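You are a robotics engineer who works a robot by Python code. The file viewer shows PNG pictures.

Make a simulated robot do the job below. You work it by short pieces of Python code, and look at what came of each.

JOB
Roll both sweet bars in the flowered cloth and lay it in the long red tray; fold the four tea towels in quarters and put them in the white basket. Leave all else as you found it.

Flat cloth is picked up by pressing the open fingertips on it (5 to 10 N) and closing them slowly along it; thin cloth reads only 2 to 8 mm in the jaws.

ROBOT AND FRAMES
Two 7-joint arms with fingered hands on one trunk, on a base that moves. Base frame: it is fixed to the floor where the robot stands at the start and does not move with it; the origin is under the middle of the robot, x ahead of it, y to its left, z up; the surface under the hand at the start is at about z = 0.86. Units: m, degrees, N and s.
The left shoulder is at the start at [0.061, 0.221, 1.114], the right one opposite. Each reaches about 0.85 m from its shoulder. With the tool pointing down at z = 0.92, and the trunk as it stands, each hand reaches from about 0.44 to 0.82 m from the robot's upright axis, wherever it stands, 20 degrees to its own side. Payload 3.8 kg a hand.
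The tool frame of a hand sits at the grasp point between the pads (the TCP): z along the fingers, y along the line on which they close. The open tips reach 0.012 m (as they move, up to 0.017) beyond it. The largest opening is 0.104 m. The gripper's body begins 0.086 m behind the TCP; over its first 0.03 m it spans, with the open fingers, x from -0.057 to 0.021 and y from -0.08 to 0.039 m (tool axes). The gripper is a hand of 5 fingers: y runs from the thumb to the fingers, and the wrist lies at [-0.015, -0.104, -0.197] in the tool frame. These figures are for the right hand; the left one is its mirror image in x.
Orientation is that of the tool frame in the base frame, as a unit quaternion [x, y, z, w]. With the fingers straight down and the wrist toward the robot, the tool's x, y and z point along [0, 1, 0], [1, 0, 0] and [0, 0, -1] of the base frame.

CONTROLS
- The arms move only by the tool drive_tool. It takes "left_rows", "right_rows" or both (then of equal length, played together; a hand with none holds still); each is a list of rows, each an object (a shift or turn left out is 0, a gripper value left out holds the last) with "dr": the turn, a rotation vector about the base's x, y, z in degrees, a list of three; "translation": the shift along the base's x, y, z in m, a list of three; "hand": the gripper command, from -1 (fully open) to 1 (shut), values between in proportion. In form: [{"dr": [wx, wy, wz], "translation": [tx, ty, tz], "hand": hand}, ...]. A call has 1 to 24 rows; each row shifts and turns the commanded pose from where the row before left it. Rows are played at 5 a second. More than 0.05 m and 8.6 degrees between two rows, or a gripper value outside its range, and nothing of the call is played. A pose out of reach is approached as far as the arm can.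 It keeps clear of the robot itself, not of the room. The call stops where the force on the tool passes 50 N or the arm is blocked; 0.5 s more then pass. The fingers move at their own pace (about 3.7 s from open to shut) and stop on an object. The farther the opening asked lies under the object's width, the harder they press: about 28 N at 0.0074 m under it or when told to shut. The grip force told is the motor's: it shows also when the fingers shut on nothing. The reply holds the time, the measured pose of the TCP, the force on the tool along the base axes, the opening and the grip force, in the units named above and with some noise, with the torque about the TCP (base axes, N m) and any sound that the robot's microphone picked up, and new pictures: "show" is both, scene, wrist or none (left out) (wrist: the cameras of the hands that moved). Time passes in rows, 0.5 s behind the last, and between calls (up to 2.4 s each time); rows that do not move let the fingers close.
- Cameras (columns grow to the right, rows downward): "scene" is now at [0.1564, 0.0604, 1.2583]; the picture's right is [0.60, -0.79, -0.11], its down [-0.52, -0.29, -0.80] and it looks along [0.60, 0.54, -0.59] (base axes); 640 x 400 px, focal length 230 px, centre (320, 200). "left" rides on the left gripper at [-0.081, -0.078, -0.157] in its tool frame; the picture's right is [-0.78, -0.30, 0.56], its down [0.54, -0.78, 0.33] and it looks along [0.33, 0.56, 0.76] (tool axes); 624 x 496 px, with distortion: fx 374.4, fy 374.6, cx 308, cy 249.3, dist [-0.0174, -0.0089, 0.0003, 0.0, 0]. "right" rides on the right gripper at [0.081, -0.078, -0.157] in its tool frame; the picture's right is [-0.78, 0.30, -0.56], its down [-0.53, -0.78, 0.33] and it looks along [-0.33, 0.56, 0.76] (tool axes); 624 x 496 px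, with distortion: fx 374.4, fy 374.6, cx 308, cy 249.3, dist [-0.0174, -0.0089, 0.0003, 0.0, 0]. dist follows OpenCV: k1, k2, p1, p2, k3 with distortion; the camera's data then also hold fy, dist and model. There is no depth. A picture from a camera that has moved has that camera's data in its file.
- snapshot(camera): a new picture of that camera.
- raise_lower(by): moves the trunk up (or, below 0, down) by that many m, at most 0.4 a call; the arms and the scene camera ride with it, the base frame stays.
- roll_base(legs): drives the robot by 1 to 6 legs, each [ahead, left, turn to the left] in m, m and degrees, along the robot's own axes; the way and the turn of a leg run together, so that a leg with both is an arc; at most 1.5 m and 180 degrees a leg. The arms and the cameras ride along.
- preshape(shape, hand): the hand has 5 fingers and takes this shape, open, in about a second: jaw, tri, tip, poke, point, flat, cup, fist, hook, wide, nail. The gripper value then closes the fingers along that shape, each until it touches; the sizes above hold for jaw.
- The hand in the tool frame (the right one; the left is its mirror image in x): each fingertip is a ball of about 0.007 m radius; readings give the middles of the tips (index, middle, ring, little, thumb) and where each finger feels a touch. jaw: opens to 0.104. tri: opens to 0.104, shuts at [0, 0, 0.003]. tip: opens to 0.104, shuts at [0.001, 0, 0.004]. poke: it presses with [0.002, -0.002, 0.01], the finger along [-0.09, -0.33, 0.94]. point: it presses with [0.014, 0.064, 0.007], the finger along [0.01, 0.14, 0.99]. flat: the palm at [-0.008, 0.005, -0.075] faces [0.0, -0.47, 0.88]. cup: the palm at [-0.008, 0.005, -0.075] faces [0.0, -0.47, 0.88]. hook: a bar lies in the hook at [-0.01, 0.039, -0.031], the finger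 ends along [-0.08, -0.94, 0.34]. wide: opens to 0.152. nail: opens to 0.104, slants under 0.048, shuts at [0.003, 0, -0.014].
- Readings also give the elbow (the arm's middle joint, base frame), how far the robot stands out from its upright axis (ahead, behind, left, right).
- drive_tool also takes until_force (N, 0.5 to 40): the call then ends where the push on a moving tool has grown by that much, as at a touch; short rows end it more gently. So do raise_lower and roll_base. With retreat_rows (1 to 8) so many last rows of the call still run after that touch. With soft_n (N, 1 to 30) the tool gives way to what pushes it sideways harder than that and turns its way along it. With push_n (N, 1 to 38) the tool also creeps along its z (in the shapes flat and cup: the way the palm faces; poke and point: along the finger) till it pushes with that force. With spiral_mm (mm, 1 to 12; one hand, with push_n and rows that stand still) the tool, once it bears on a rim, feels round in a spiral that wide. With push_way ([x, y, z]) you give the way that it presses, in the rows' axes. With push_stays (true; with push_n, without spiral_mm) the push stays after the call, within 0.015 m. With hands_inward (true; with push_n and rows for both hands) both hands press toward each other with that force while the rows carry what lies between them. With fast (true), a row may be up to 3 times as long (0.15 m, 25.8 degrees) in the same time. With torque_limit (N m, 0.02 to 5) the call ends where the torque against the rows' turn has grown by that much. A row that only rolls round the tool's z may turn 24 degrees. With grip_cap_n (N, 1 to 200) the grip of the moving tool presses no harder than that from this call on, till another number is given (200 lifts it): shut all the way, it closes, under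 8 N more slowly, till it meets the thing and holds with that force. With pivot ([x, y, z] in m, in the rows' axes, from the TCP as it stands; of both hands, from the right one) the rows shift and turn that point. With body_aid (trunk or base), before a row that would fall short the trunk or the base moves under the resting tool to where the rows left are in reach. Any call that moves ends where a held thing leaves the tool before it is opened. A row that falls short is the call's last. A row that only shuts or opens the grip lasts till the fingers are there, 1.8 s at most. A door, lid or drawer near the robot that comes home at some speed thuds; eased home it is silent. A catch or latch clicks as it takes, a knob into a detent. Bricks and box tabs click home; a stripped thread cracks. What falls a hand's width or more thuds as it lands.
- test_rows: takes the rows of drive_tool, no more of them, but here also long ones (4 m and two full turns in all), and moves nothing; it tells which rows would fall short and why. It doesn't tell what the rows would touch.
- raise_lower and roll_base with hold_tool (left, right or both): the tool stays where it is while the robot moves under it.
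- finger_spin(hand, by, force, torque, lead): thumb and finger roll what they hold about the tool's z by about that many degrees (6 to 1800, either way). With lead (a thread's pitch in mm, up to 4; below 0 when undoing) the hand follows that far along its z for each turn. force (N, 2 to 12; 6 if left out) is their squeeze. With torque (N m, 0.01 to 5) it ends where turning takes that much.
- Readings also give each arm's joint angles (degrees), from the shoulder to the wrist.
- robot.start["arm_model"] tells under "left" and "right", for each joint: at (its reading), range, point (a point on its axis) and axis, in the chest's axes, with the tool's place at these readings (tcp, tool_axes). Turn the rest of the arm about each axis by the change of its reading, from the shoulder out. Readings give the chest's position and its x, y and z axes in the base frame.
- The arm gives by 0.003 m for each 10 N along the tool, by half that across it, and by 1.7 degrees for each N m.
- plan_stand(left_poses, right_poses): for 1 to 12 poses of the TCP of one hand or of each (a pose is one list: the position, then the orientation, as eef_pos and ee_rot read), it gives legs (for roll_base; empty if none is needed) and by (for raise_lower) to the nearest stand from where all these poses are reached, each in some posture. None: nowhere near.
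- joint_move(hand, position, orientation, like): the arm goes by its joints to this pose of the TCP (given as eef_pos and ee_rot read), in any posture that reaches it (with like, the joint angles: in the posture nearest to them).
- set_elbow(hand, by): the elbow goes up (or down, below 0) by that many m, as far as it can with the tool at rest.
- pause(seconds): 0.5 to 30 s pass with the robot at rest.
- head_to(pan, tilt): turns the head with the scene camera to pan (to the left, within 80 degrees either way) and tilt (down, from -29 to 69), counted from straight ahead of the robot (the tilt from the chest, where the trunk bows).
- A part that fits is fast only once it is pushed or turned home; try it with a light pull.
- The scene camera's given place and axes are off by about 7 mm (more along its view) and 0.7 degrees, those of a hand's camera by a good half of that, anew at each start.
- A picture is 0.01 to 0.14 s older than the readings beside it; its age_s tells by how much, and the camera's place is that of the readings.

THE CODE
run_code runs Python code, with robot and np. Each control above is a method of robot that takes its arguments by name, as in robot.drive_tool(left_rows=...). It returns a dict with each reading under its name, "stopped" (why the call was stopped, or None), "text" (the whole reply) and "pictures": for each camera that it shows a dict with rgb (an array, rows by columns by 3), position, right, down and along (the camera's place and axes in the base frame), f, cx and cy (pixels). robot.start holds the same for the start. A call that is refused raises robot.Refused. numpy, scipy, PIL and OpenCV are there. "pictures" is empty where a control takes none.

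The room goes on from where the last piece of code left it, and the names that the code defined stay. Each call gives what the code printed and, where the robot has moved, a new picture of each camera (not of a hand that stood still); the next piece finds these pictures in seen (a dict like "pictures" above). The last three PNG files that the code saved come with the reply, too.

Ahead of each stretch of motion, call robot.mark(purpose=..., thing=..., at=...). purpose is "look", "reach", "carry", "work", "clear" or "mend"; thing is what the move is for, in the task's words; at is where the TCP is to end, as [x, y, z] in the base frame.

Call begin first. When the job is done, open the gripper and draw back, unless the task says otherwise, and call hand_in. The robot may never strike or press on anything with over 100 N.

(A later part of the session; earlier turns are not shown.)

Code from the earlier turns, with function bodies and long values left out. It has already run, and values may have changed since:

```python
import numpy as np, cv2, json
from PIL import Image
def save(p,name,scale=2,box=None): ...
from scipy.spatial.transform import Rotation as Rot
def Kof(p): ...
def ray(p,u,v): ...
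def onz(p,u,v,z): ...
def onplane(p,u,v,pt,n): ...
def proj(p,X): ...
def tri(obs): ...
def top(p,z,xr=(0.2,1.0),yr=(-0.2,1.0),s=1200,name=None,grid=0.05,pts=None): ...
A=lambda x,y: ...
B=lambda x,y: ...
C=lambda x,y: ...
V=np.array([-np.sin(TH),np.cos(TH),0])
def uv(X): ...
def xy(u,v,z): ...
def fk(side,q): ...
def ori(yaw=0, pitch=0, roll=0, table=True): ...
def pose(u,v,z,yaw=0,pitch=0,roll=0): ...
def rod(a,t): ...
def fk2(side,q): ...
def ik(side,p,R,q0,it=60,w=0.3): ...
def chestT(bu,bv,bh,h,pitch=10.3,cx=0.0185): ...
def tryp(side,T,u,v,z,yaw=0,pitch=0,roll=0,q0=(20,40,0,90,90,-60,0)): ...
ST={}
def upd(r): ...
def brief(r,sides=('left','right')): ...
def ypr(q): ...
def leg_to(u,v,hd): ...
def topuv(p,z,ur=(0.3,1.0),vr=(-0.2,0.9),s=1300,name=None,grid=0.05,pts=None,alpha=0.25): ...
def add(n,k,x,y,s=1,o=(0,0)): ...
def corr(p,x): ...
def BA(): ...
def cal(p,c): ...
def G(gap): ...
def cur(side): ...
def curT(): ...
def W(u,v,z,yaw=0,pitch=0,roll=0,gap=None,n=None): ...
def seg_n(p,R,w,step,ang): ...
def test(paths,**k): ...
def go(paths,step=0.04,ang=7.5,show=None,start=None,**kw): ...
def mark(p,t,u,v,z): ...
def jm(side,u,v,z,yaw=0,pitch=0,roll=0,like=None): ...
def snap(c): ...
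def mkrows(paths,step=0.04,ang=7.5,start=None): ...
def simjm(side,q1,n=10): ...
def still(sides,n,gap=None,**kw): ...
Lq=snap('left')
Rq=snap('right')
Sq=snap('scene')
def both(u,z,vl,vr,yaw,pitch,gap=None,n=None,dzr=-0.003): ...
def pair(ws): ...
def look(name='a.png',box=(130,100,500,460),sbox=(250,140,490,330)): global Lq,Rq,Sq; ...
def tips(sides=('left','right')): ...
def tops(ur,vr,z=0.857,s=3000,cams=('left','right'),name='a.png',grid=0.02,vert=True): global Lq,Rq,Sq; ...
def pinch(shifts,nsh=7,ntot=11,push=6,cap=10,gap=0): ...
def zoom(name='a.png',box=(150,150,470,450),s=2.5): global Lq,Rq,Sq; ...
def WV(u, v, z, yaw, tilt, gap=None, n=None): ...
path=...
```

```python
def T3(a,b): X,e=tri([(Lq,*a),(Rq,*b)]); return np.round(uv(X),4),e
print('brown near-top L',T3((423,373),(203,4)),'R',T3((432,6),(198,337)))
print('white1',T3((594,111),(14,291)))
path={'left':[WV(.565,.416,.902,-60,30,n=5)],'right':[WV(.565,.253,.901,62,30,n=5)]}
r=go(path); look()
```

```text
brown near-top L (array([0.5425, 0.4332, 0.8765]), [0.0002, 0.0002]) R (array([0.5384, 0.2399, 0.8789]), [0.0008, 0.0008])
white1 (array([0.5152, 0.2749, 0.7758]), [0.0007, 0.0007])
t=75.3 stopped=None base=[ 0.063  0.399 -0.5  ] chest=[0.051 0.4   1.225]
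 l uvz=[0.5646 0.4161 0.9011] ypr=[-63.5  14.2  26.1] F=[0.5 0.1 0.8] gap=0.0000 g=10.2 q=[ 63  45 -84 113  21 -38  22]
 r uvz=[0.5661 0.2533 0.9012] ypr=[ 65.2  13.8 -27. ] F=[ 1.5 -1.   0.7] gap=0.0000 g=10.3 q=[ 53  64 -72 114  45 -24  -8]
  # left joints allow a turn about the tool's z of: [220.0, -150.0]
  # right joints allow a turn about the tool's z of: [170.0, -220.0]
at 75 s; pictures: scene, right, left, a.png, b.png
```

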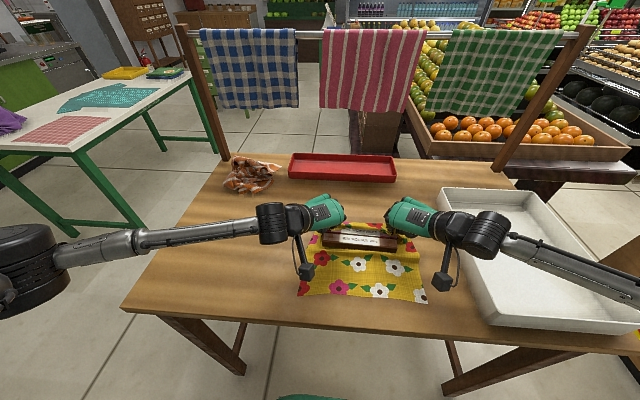

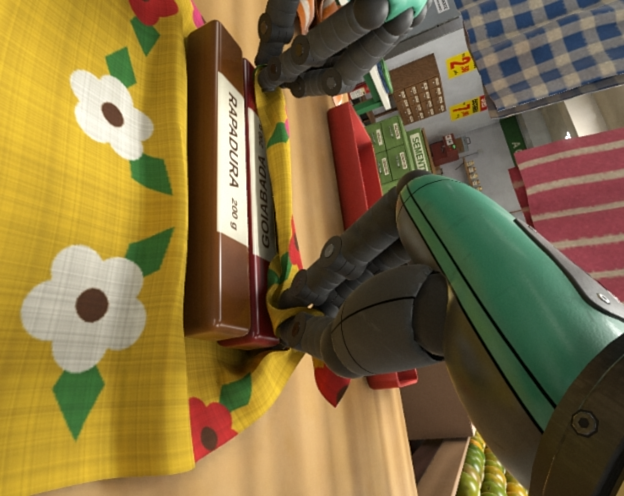

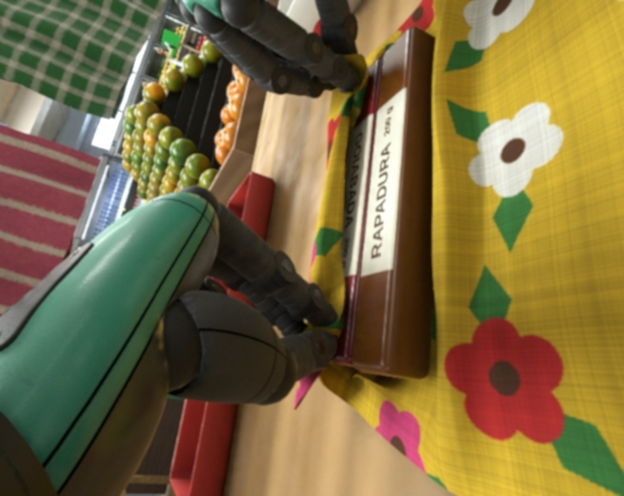

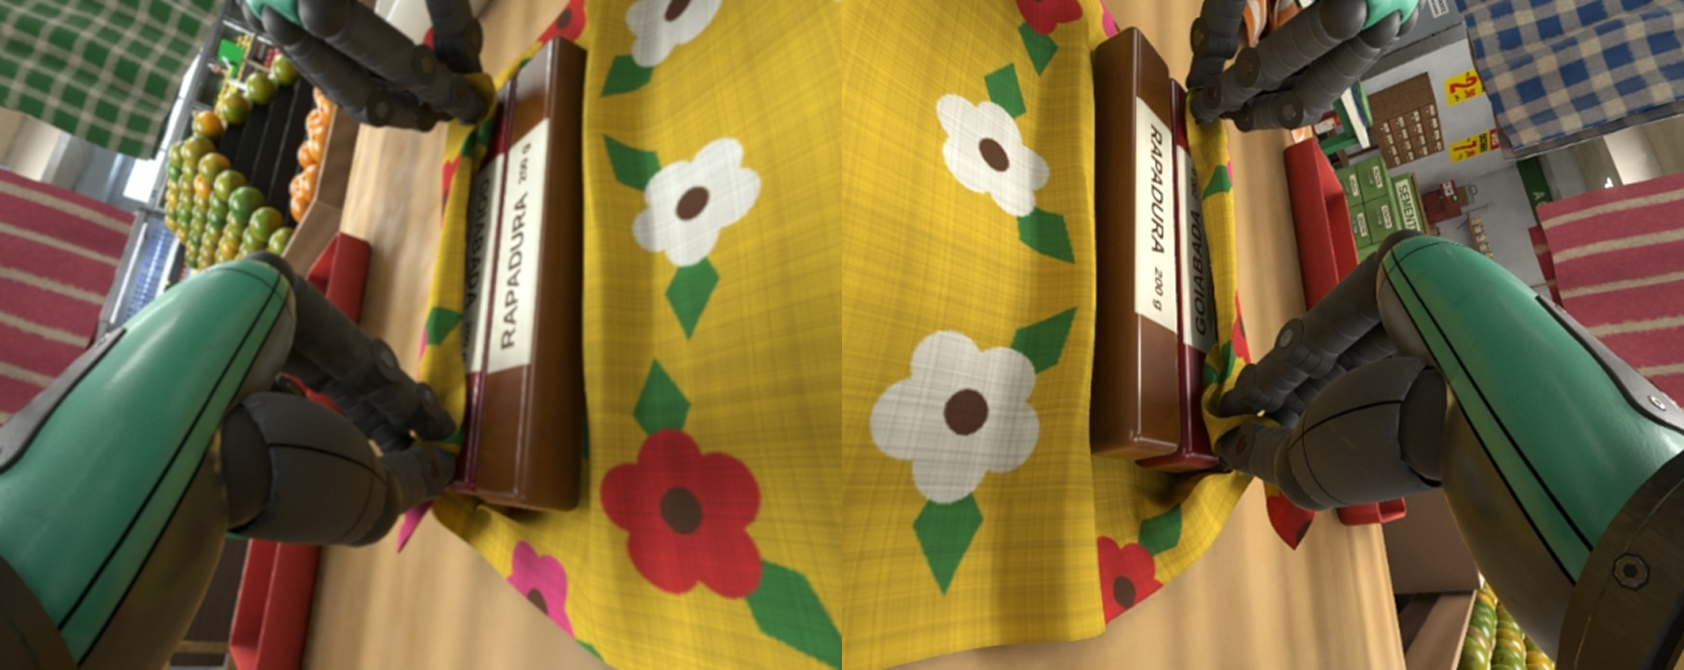

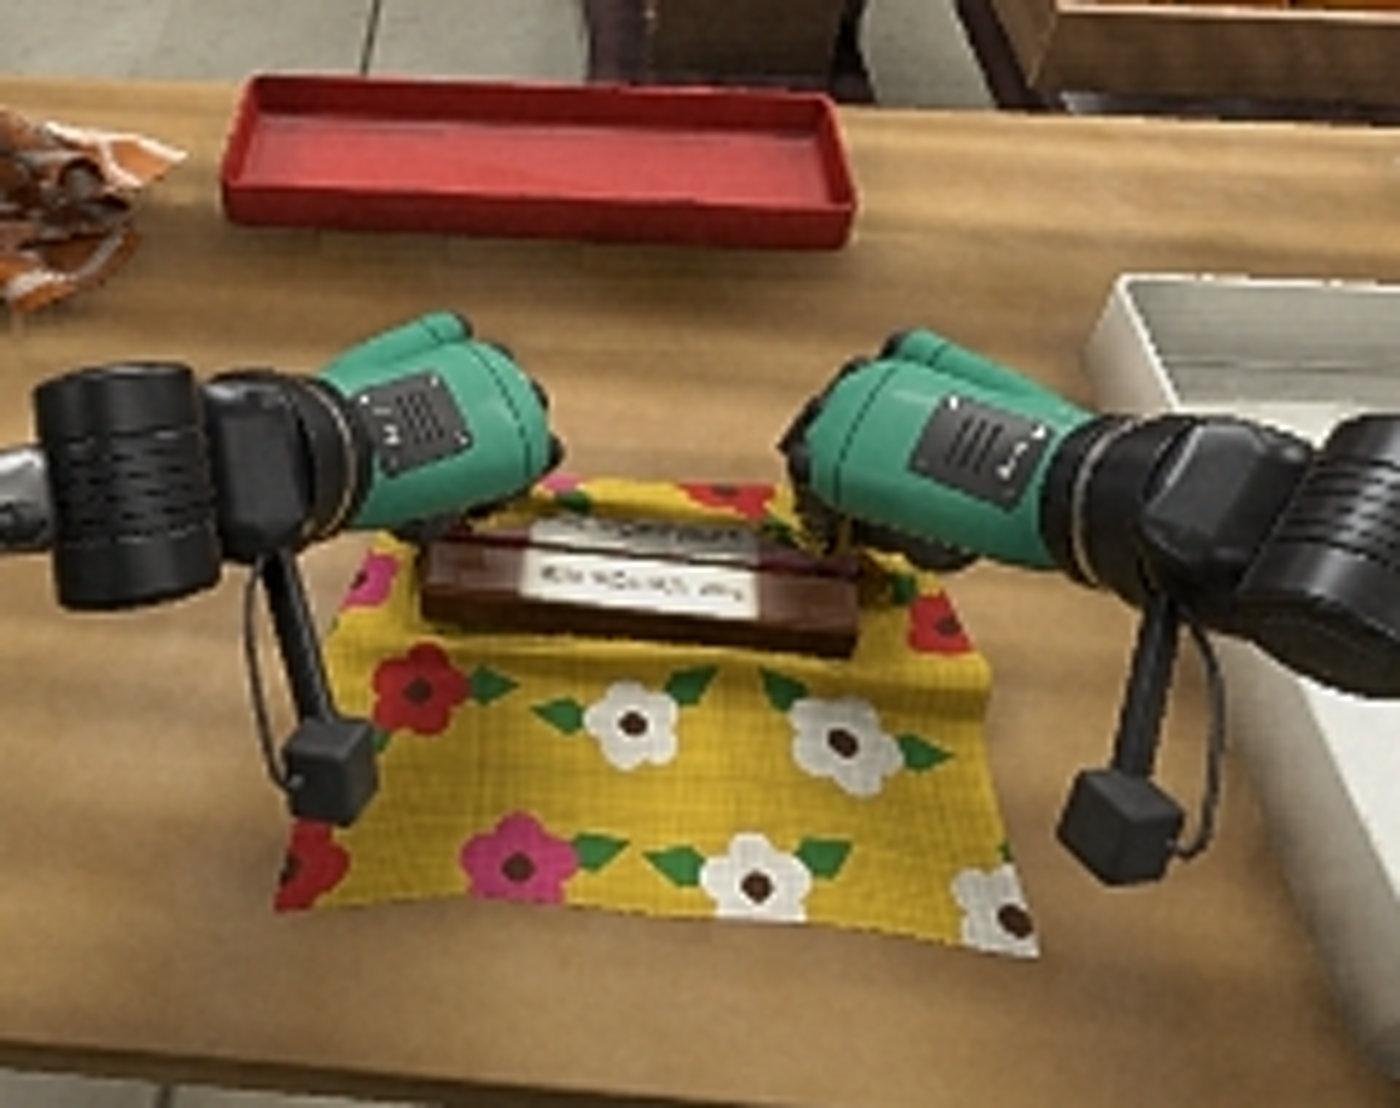

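```python
print('brown near-top L',T3((392,378),(214,20)),'R',T3((411,28),(214,339)))
path={'left':[WV(.545,.418,.899,-60,32,n=4),WV(.545,.418,.899,-60,32,gap=.03,n=1)],'right':[WV(.545,.251,.899,62,32,n=4),WV(.545,.251,.899,62,32,gap=.03,n=1)]}
r=go(path)
mark('reach','near edge of the flowered cloth',.42,.44,.87)
path={'left':[WV(.535,.425,.925,-60,28,n=3),WV(.47,.45,.95,-55,8,n=4)],'right':[WV(.535,.244,.925,62,28,n=3),WV(.47,.22,.95,55,8,n=4)]}
r=go(path); look()
```

```text
brown near-top L (array([0.5279, 0.4362, 0.876 ]), [0.0016, 0.0016]) R (array([0.5227, 0.2407, 0.8784]), [0.0022, 0.0022])
t=77.7 stopped=None base=[ 0.063  0.399 -0.5  ] chest=[0.051 0.4   1.224]
 l uvz=[0.5452 0.4184 0.9004] ypr=[-63.8  15.7  28.6] F=[0.5 0.7 3.6] gap=0.0324 g=0.1 q=[ 59  48 -84 117  12 -40  27]
 r uvz=[0.5442 0.251  0.8987] ypr=[ 65.6  14.3 -28.7] F=[ 0.9 -1.2  0.6] gap=0.0311 g=0.2 q=[ 47  67 -69 119  36 -24  -1]
  # left_touch: [-, -, -, -, [-0.0032, -0.0258, 0.0076]]
  # left joints allow a turn about the tool's z of: [240.0, -150.0]
  # right joints allow a turn about the tool's z of: [160.0, -230.0]
t=80.4 stopped=None base=[ 0.063  0.399 -0.5  ] chest=[0.051 0.4   1.224]
 l uvz=[0.47   0.4501 0.9483] ypr=[-55.6   4.6   6.5] F=[-0.   0.4  0. ] gap=0.0283 g=0.1 q=[ 71  57 -82 129  53 -51  22]
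 r uvz=[0.4704 0.2205 0.951 ] ypr=[55.7  4.7 -6.7] F=[ 0.3 -0.4  0.1] gap=0.0308 g=0.1 q=[ 58  78 -68 129  74 -42  -7]
  # left joints allow a turn about the tool's z of: [200.0, -130.0]
  # right joints allow a turn about the tool's z of: [100.0, -190.0]
at 80 s; pictures: scene, right, left, a.png, b.png
```

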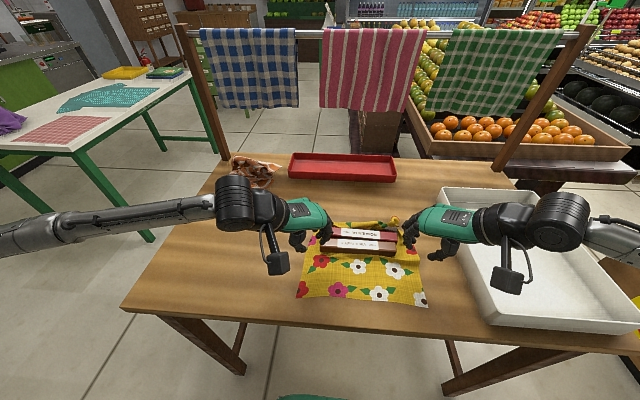

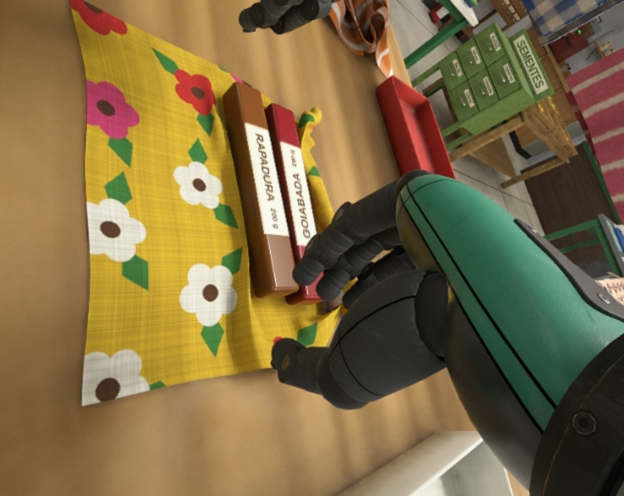

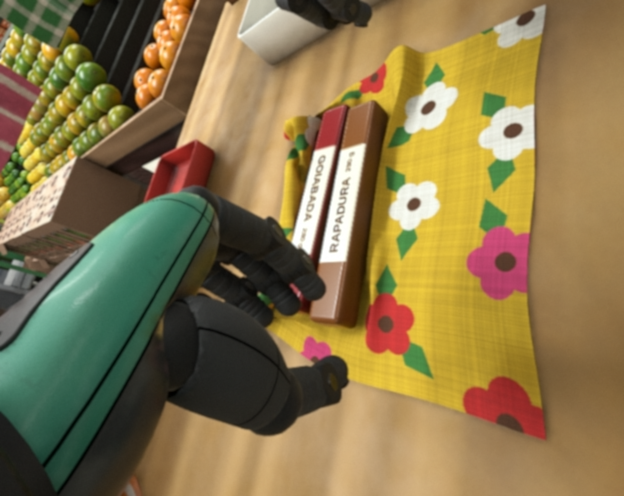

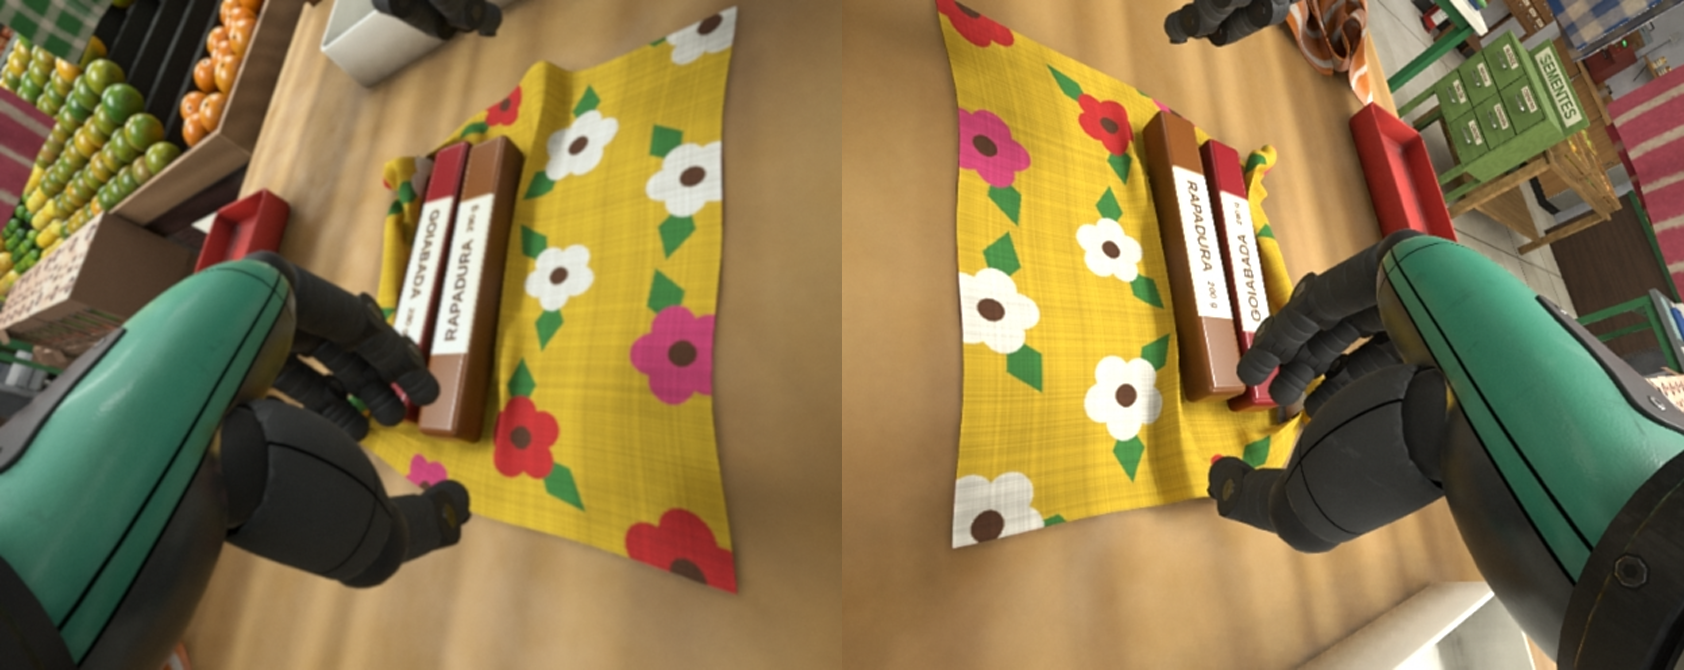

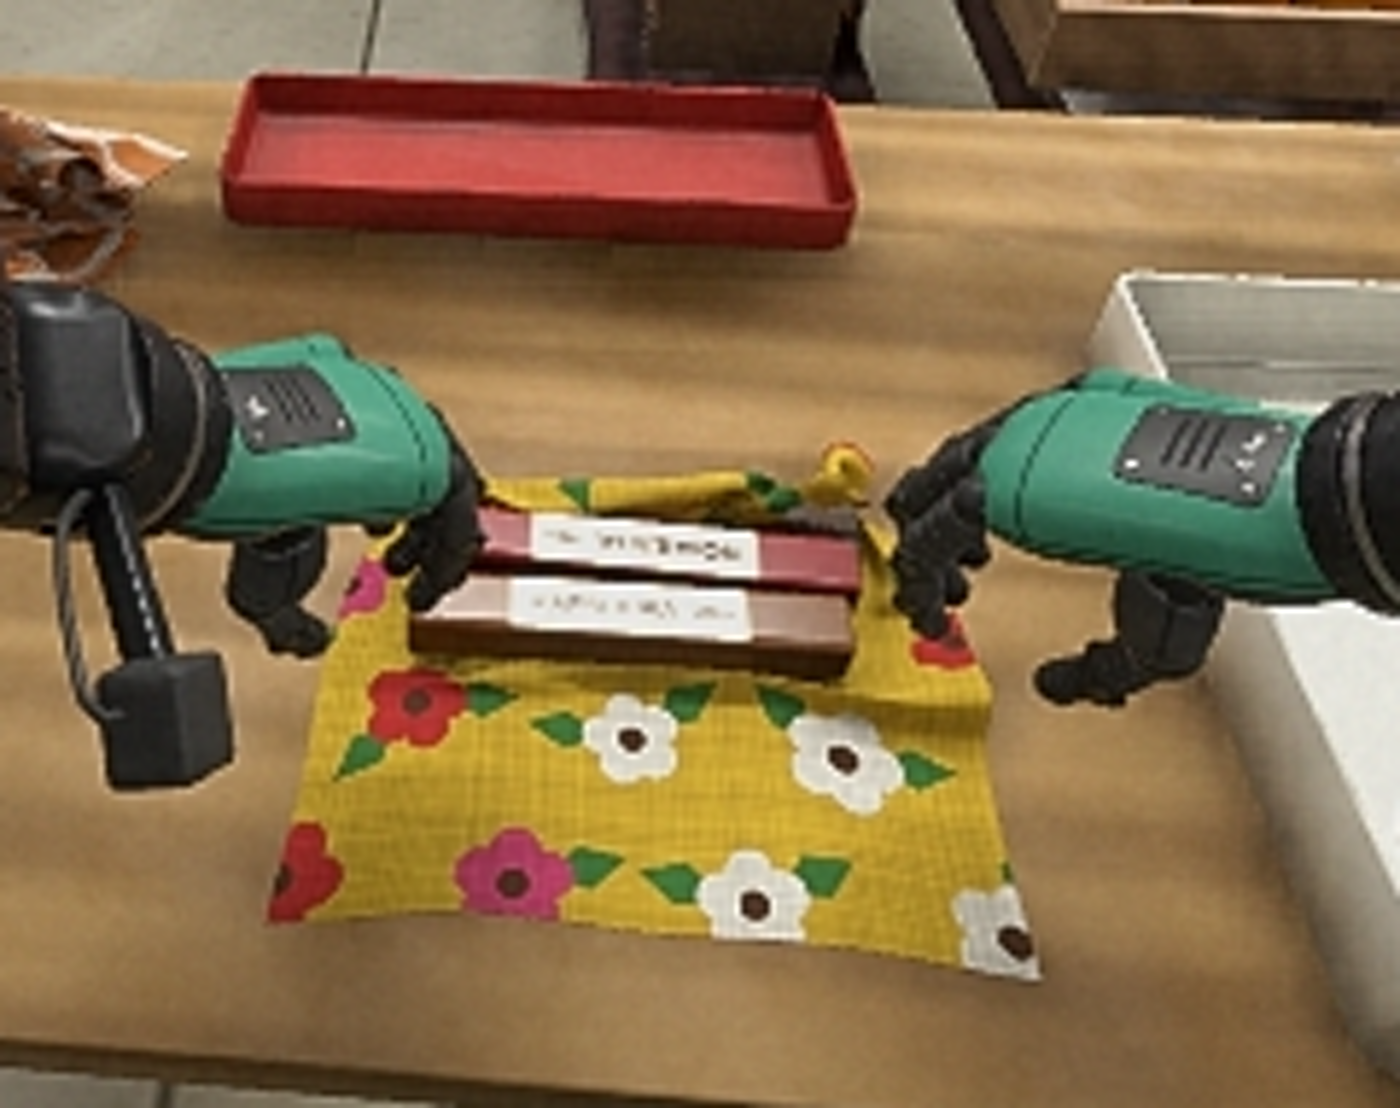

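```python
mark('mend','far flap of the flowered cloth',.63,.41,.87)
path=pair([both(.56,.955,.43,.24,42,0,gap=.03,n=3),both(.65,.945,.415,.257,28,0,n=4)])
test(path); r=go(path); look()
tops((0.48,0.70),(0.16,0.52),name='c.png',s=2600)
```

```text
7 rows: every row is in reach
left fingertips at the last pose, as now bent (base frame): [[0.572, 0.526, 0.941], [0.577, 0.542, 0.941], [0.582, 0.558, 0.944], [0.588, 0.572, 0.958], [0.531, 0.543, 0.943]]
right fingertips at the last pose, as now bent (base frame): [[0.598, 0.401, 0.937], [0.609, 0.388, 0.937], [0.62, 0.374, 0.941], [0.632, 0.365, 0.953], [0.567, 0.368, 0.938]]
t=83.0 stopped=None base=[ 0.063  0.399 -0.5  ] chest=[0.051 0.4   1.225]
 l uvz=[0.6496 0.4156 0.9448] ypr=[-28.1  -0.    0.3] F=[ 0.1  0.1 -0.1] gap=0.0283 g=0.1 q=[ 77  28 -80  85  56 -58  33]
 r uvz=[0.6505 0.2565 0.9413] ypr=[27.8  0.1  0. ] F=[ 0.4 -0.1 -0.2] gap=0.0308 g=0.0 q=[ 69  43 -69  89  62 -57  17]
  # left joints allow a turn about the tool's z of: [80.0, -110.0]
  # right joints allow a turn about the tool's z of: [140.0, -80.0]
at 83 s; pictures: scene, right, left, a.png, b.png, c.png
```

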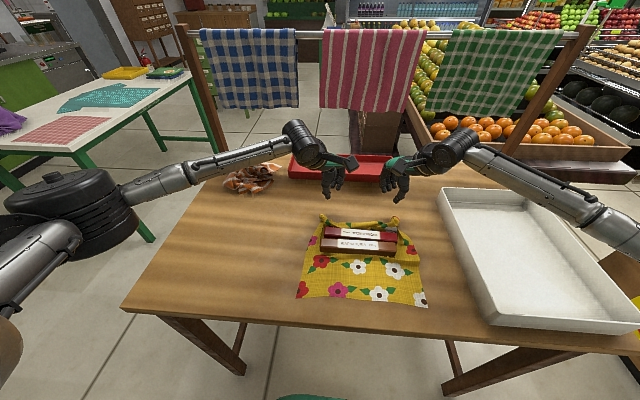

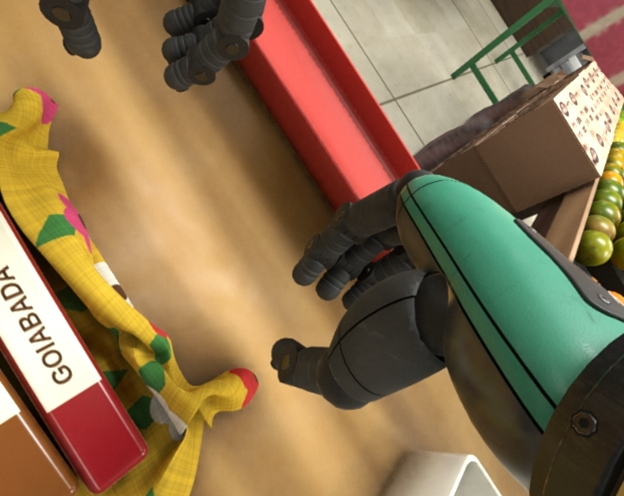

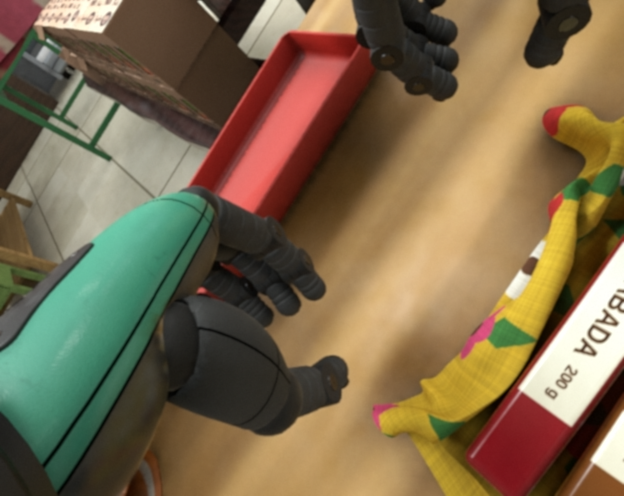

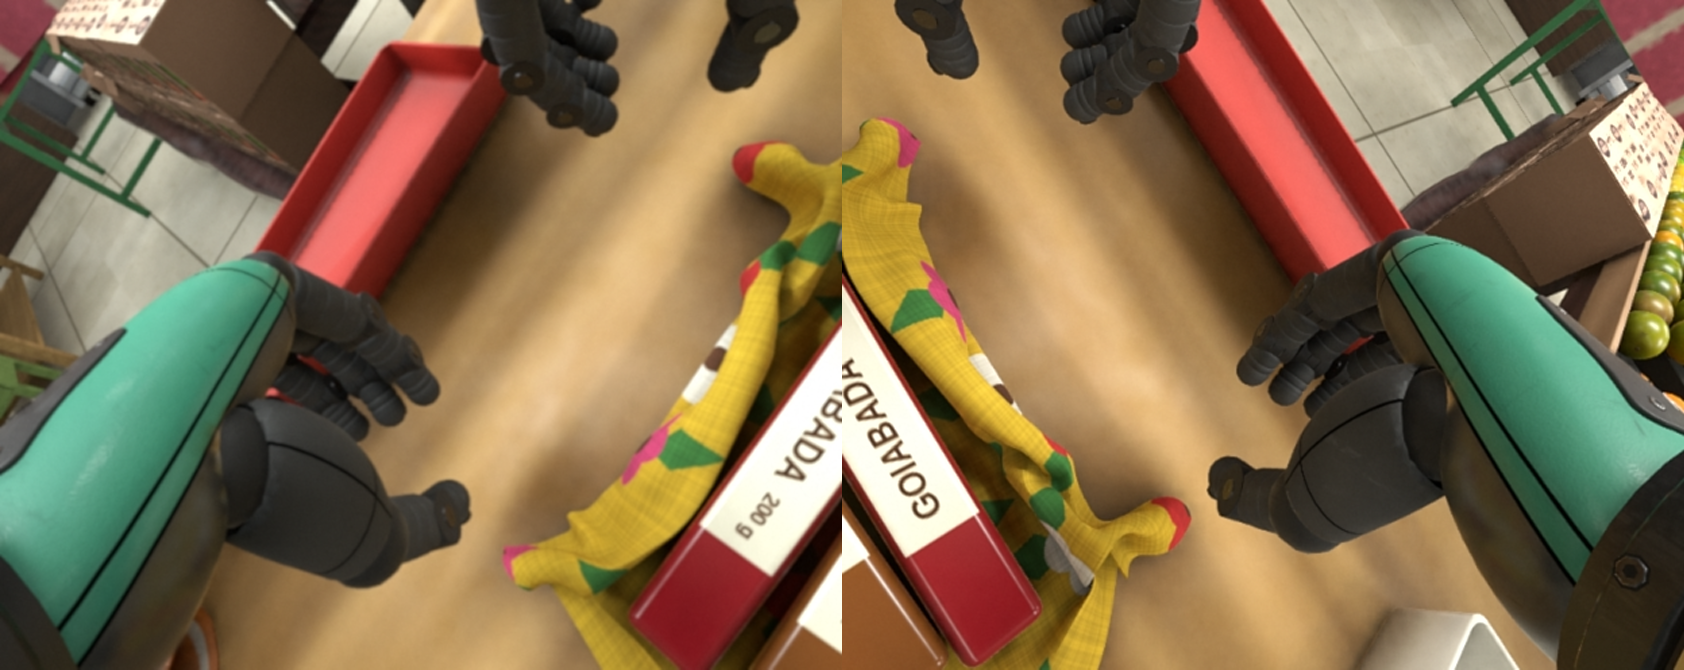

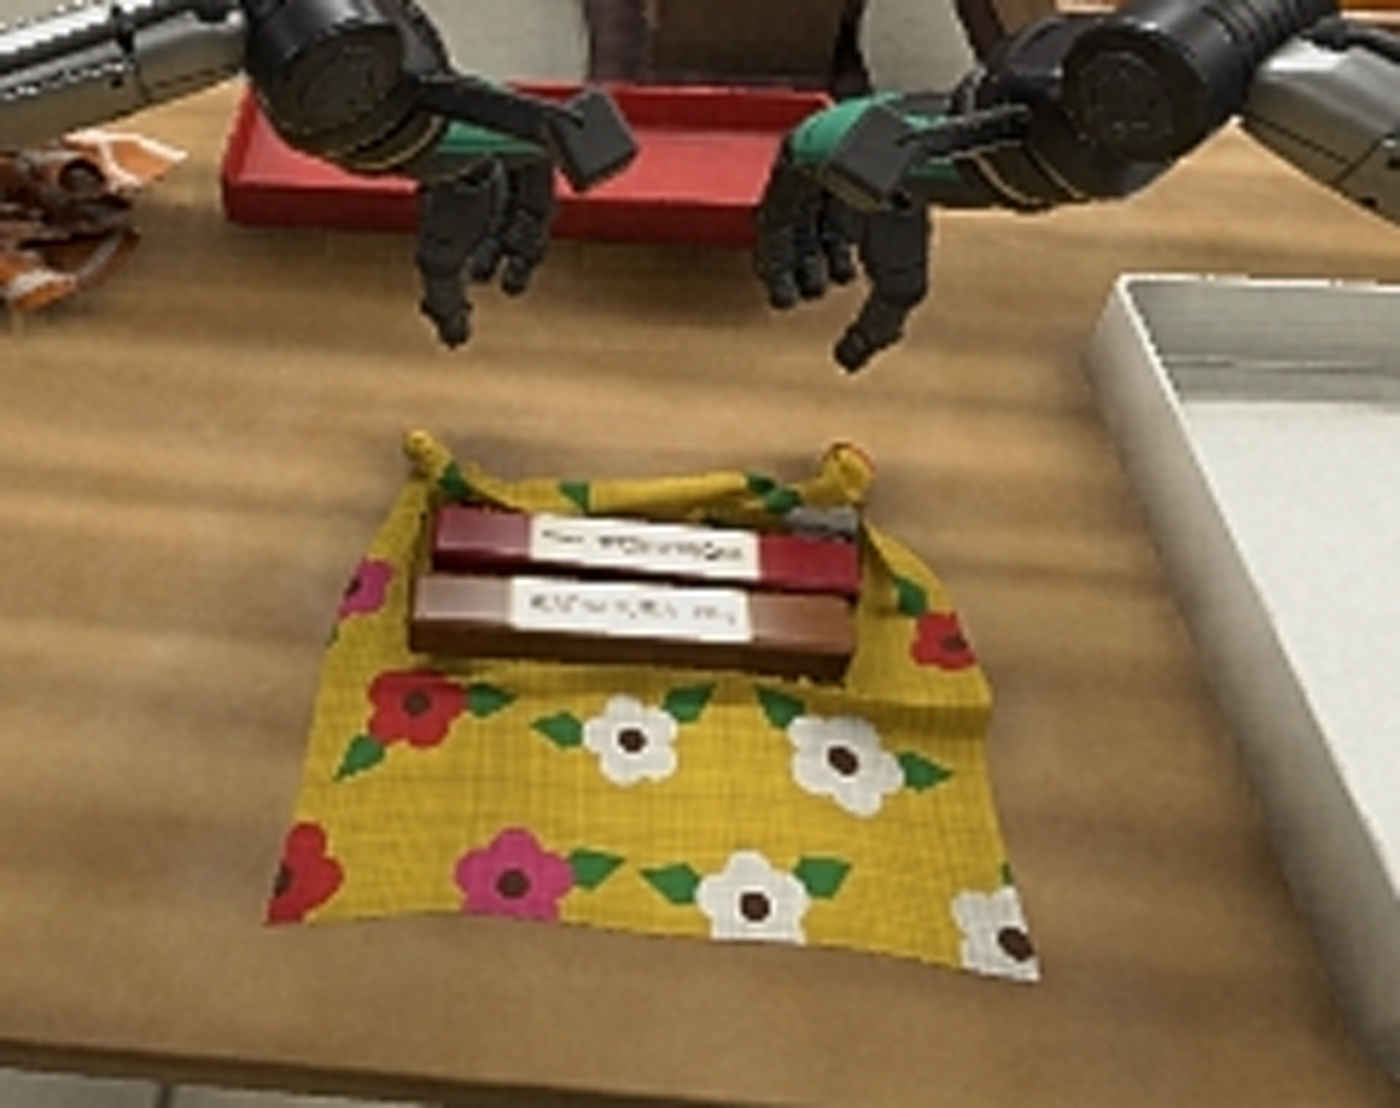

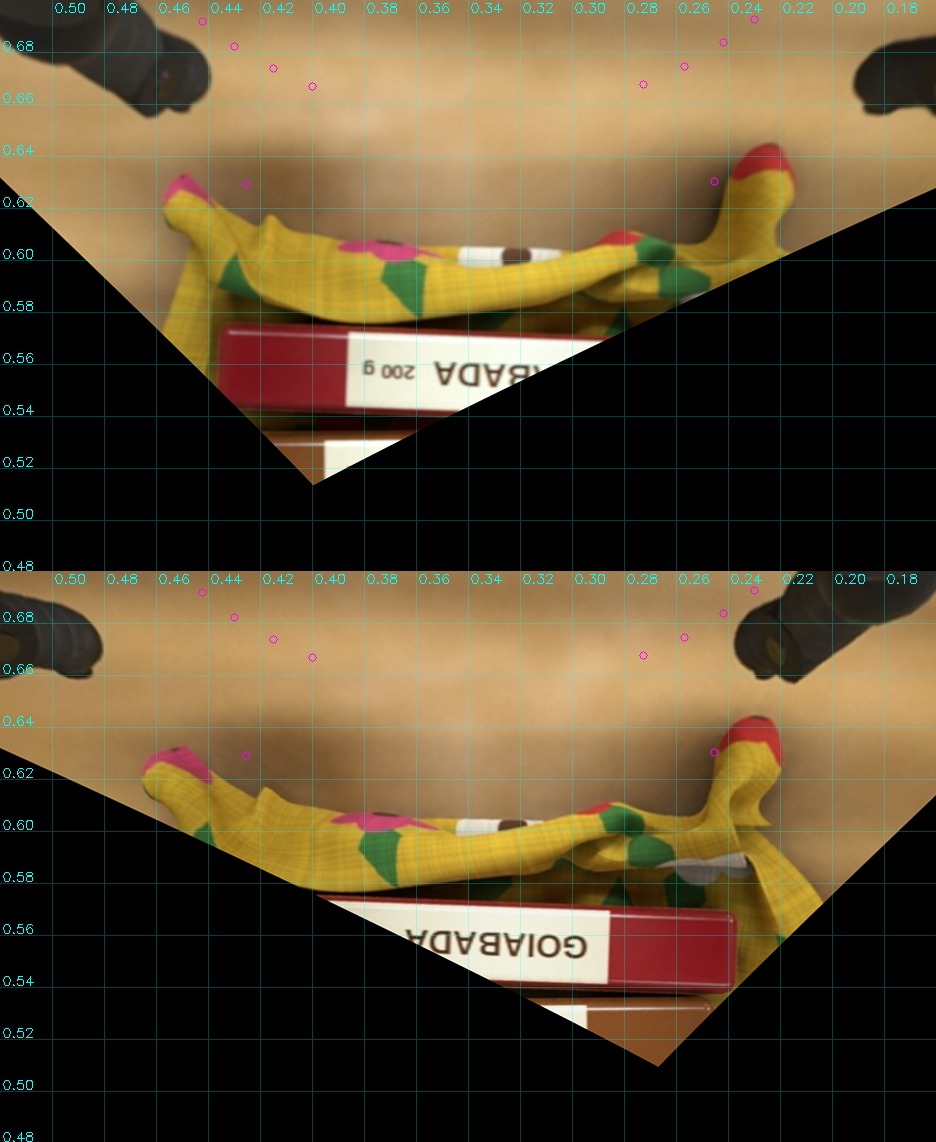

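```python
print(T3((375,408),(45,97)),T3((551,113),(252,380)))
path={'left':[W(.62,.445,.90,-70,gap=.03,n=6)],'right':[W(.625,.237,.90,80,gap=.03,n=7)]}
path={'left':[W(.62,.445,.90,-70,gap=.03,n=7)],'right':[W(.625,.237,.90,80,gap=.03,n=7)]}
r=go(path)
tops((0.55,0.68),(0.16,0.52),z=0.866,s=4000)
```

```text
(array([0.623 , 0.4433, 0.8766]), [0.0014, 0.0014]) (array([0.6357, 0.2317, 0.8697]), [0.0002, 0.0002])
t=84.9 stopped=None base=[ 0.063  0.399 -0.5  ] chest=[0.052 0.4   1.224]
 l uvz=[0.6205 0.4444 0.9004] ypr=[-69.8  -0.1  -0.2] F=[0.  0.  0.1] gap=0.0283 g=0.2 q=[ 71  32 -76  76  91 -55 -34]
 r uvz=[0.6249 0.2373 0.8993] ypr=[79.9  0.2 -0. ] F=[-0.3 -0.4  0.1] gap=0.0308 g=0.0 q=[ 66  38 -64  68  99 -69 -62]
  # left joints allow a turn about the tool's z of: [50.0, -170.0]
  # right joints allow a turn about the tool's z of: [210.0, -40.0]
at 85 s; pictures: scene, right, left, a.png
```

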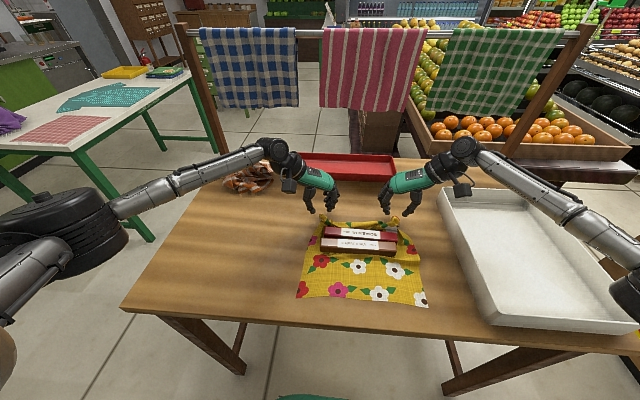

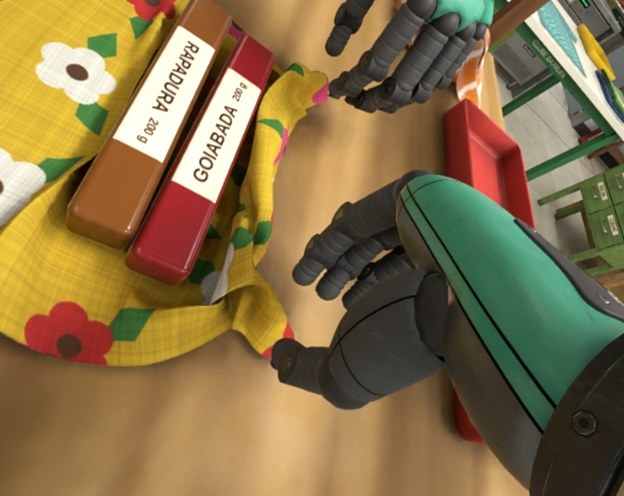

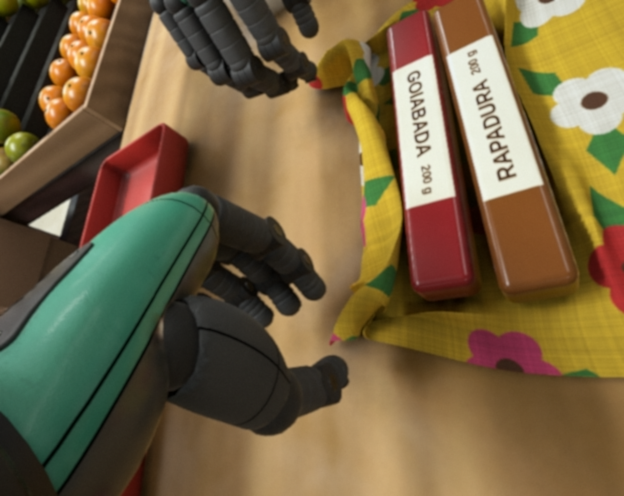

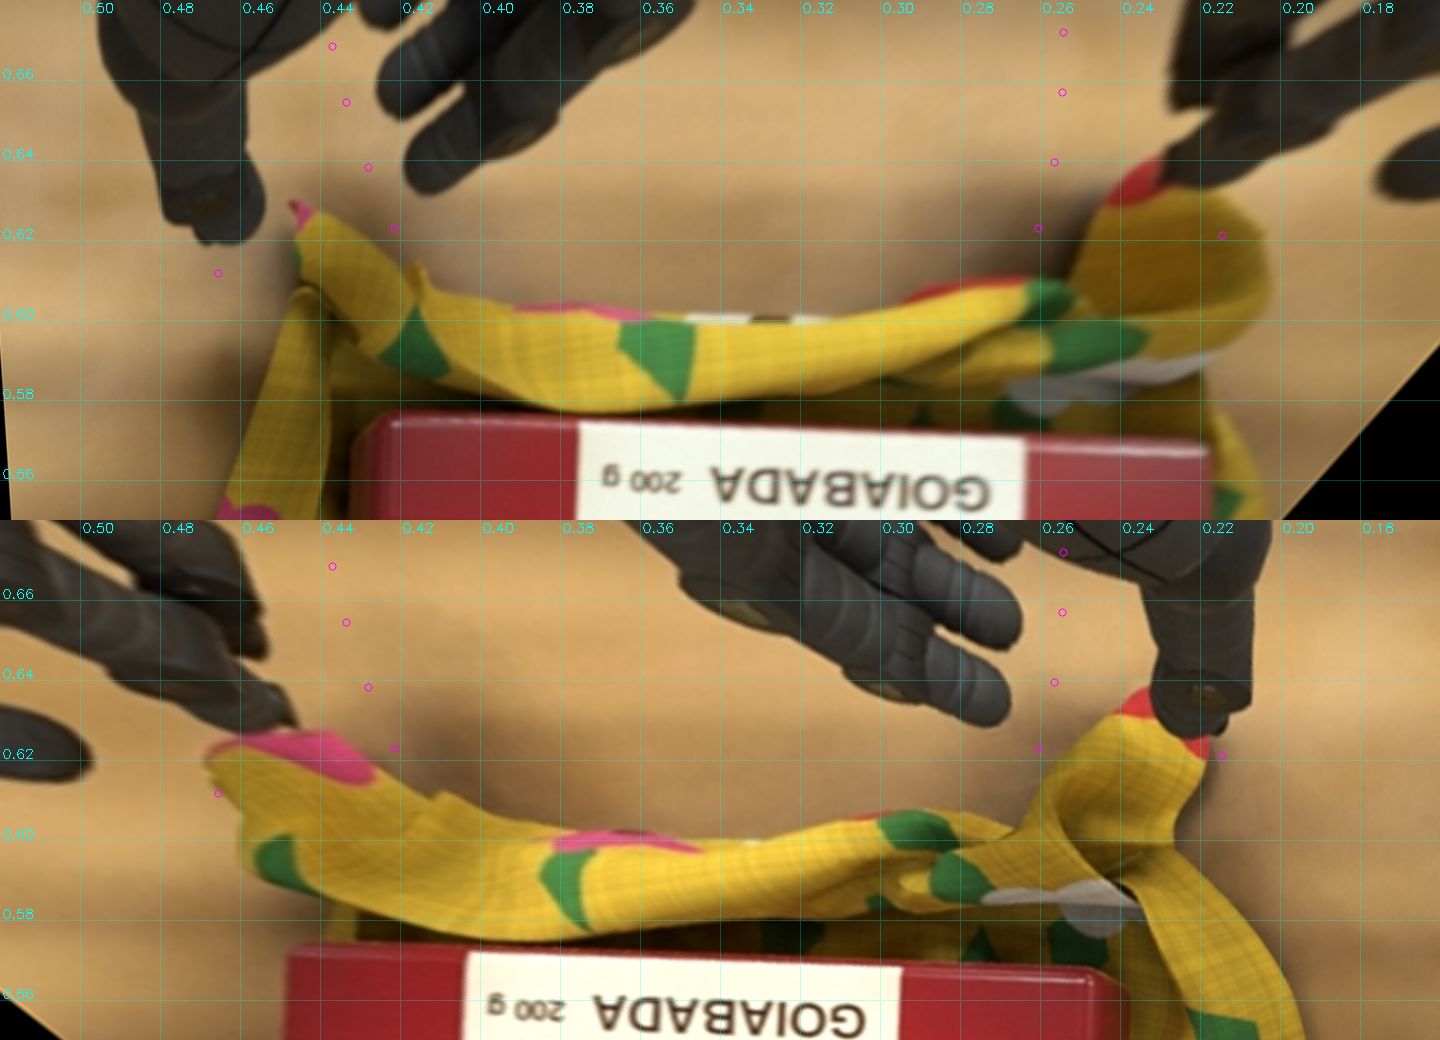

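```python
r=go({'left':[W(.615,.44,.874,-70,n=3),W(.615,.44,.874,-70,gap=0,n=4)],'right':[W(.623,.237,.873,80,n=3),W(.623,.237,.873,80,gap=0,n=4)]},grip_cap_n=10)
for s in('left','right'): print(ST[s+'_fingertips'])
zoom()
```

```text
t=88.4 stopped=None base=[ 0.063  0.399 -0.5  ] chest=[0.052 0.4   1.223]
 l uvz=[0.6148 0.4408 0.8737] ypr=[-69.7  -0.1  -0.2] F=[-2.5  1.1  2.6] gap=0.0000 g=10.0 q=[ 69  32 -76  76  89 -52 -34]
 r uvz=[0.623  0.2368 0.8731] ypr=[80.1 -0.5 -0.1] F=[-0.2 -0.4  0. ] gap=0.0000 g=10.1 q=[ 65  37 -66  66  99 -66 -64]
  # left_mean force: [0.12, -0.05, 0.11]
  # right_mean force: [-0.02, -0.19, 0.06]
  # left joints allow a turn about the tool's z of: [50.0, -170.0]
  # right joints allow a turn about the tool's z of: [200.0, -40.0]
[[-0.0082, 0.0028, 0.0036], [0.0121, 0.0024, 0.0039], [0.0282, 0.0002, 0.0009], [0.0426, 0.0022, -0.0124], [0.0011, -0.0084, 0.0042]]
[[0.0065, 0.0018, 0.0045], [-0.011, -0.0003, 0.0054], [-0.0277, -0.0005, -0.0002], [-0.0432, 0.0019, -0.0121], [0.0011, -0.0112, 0.0034]]
at 89 s; pictures: scene, right, left, a.png
```

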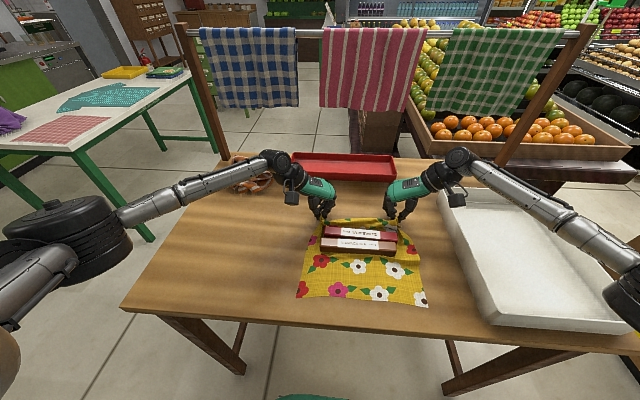

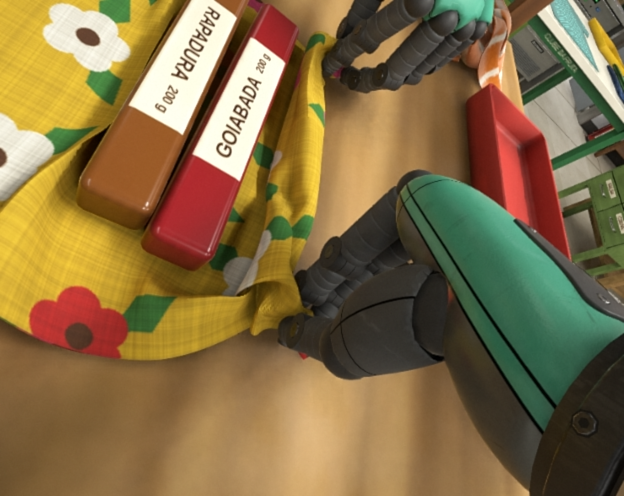

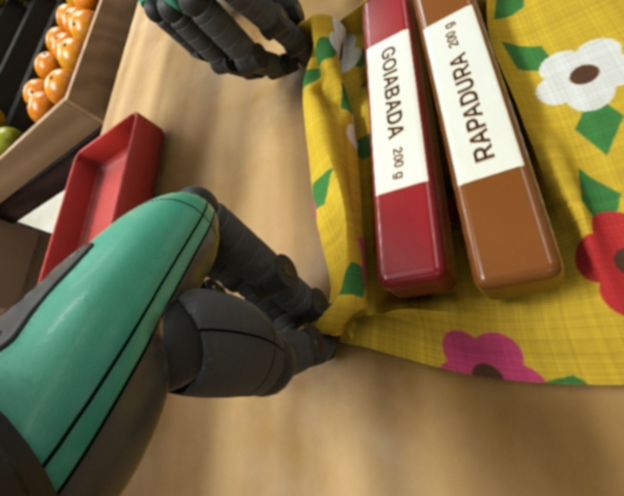

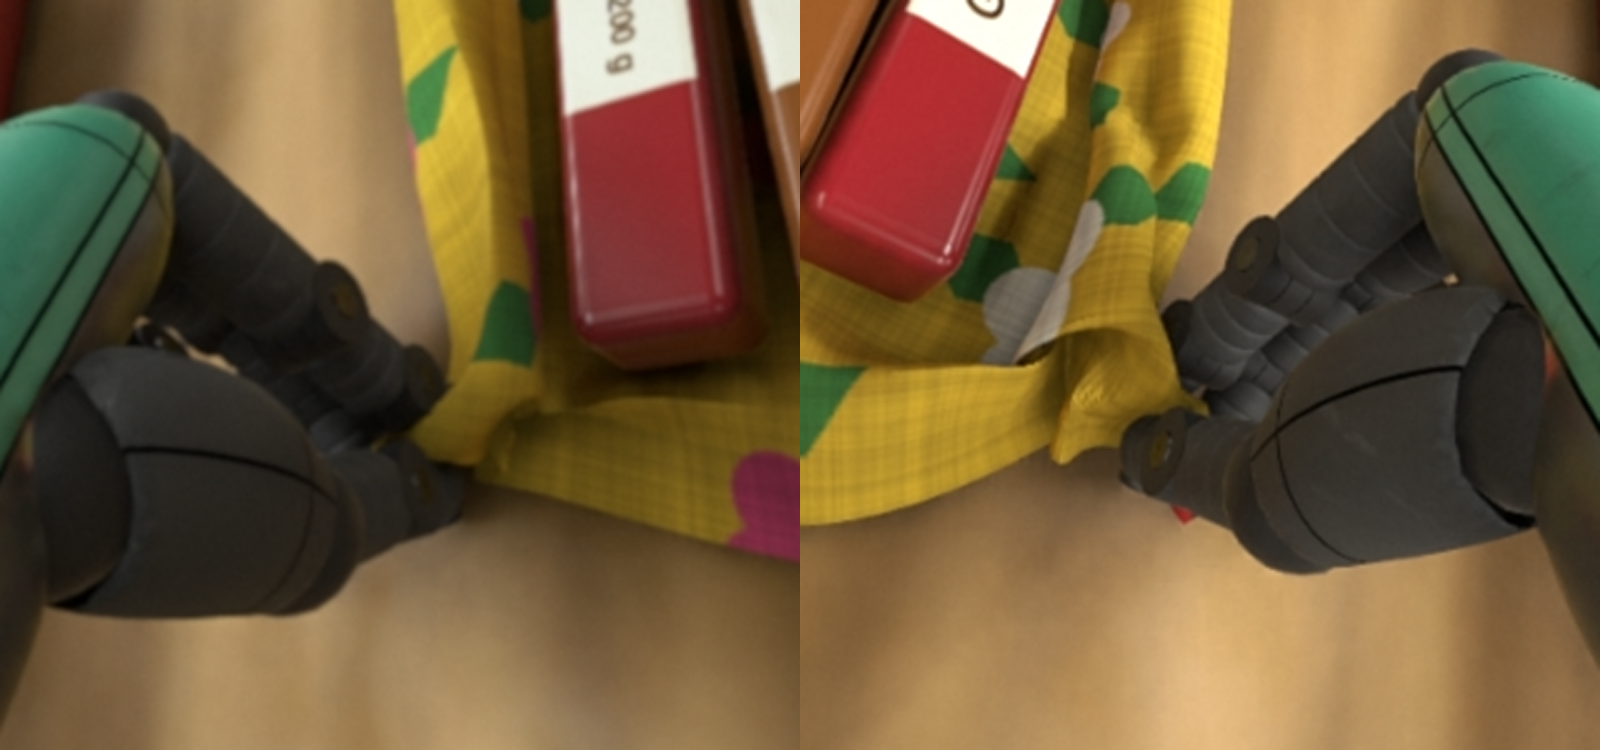

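```python
mark('work','far flap of the flowered cloth',.50,.45,.89)
r=go({'left':[W(.628,.448,.90,-70,n=3),W(.62,.455,.93,-70,n=3)],'right':[W(.633,.229,.90,78,n=3),W(.62,.222,.93,72,n=3)]})
look()
```

```text
t=91.0 stopped=None base=[ 0.063  0.399 -0.5  ] chest=[0.051 0.4   1.224]
 l uvz=[0.6189 0.4524 0.9306] ypr=[-70.2   0.2   0.3] F=[ 0.  -6.3 -0.1] gap=0.0000 g=9.6 q=[ 73  34 -75  79  92 -57 -33]
 r uvz=[0.6189 0.2239 0.9303] ypr=[71.9  0.5  0.1] F=[-0.   6.3 -0.6] gap=0.0000 g=9.9 q=[ 67  44 -64  76  98 -66 -50]
  # left joints allow a turn about the tool's z of: [60.0, -180.0]
  # right joints allow a turn about the tool's z of: [210.0, -60.0]
at 92 s; pictures: scene, right, left, a.png, b.png
```

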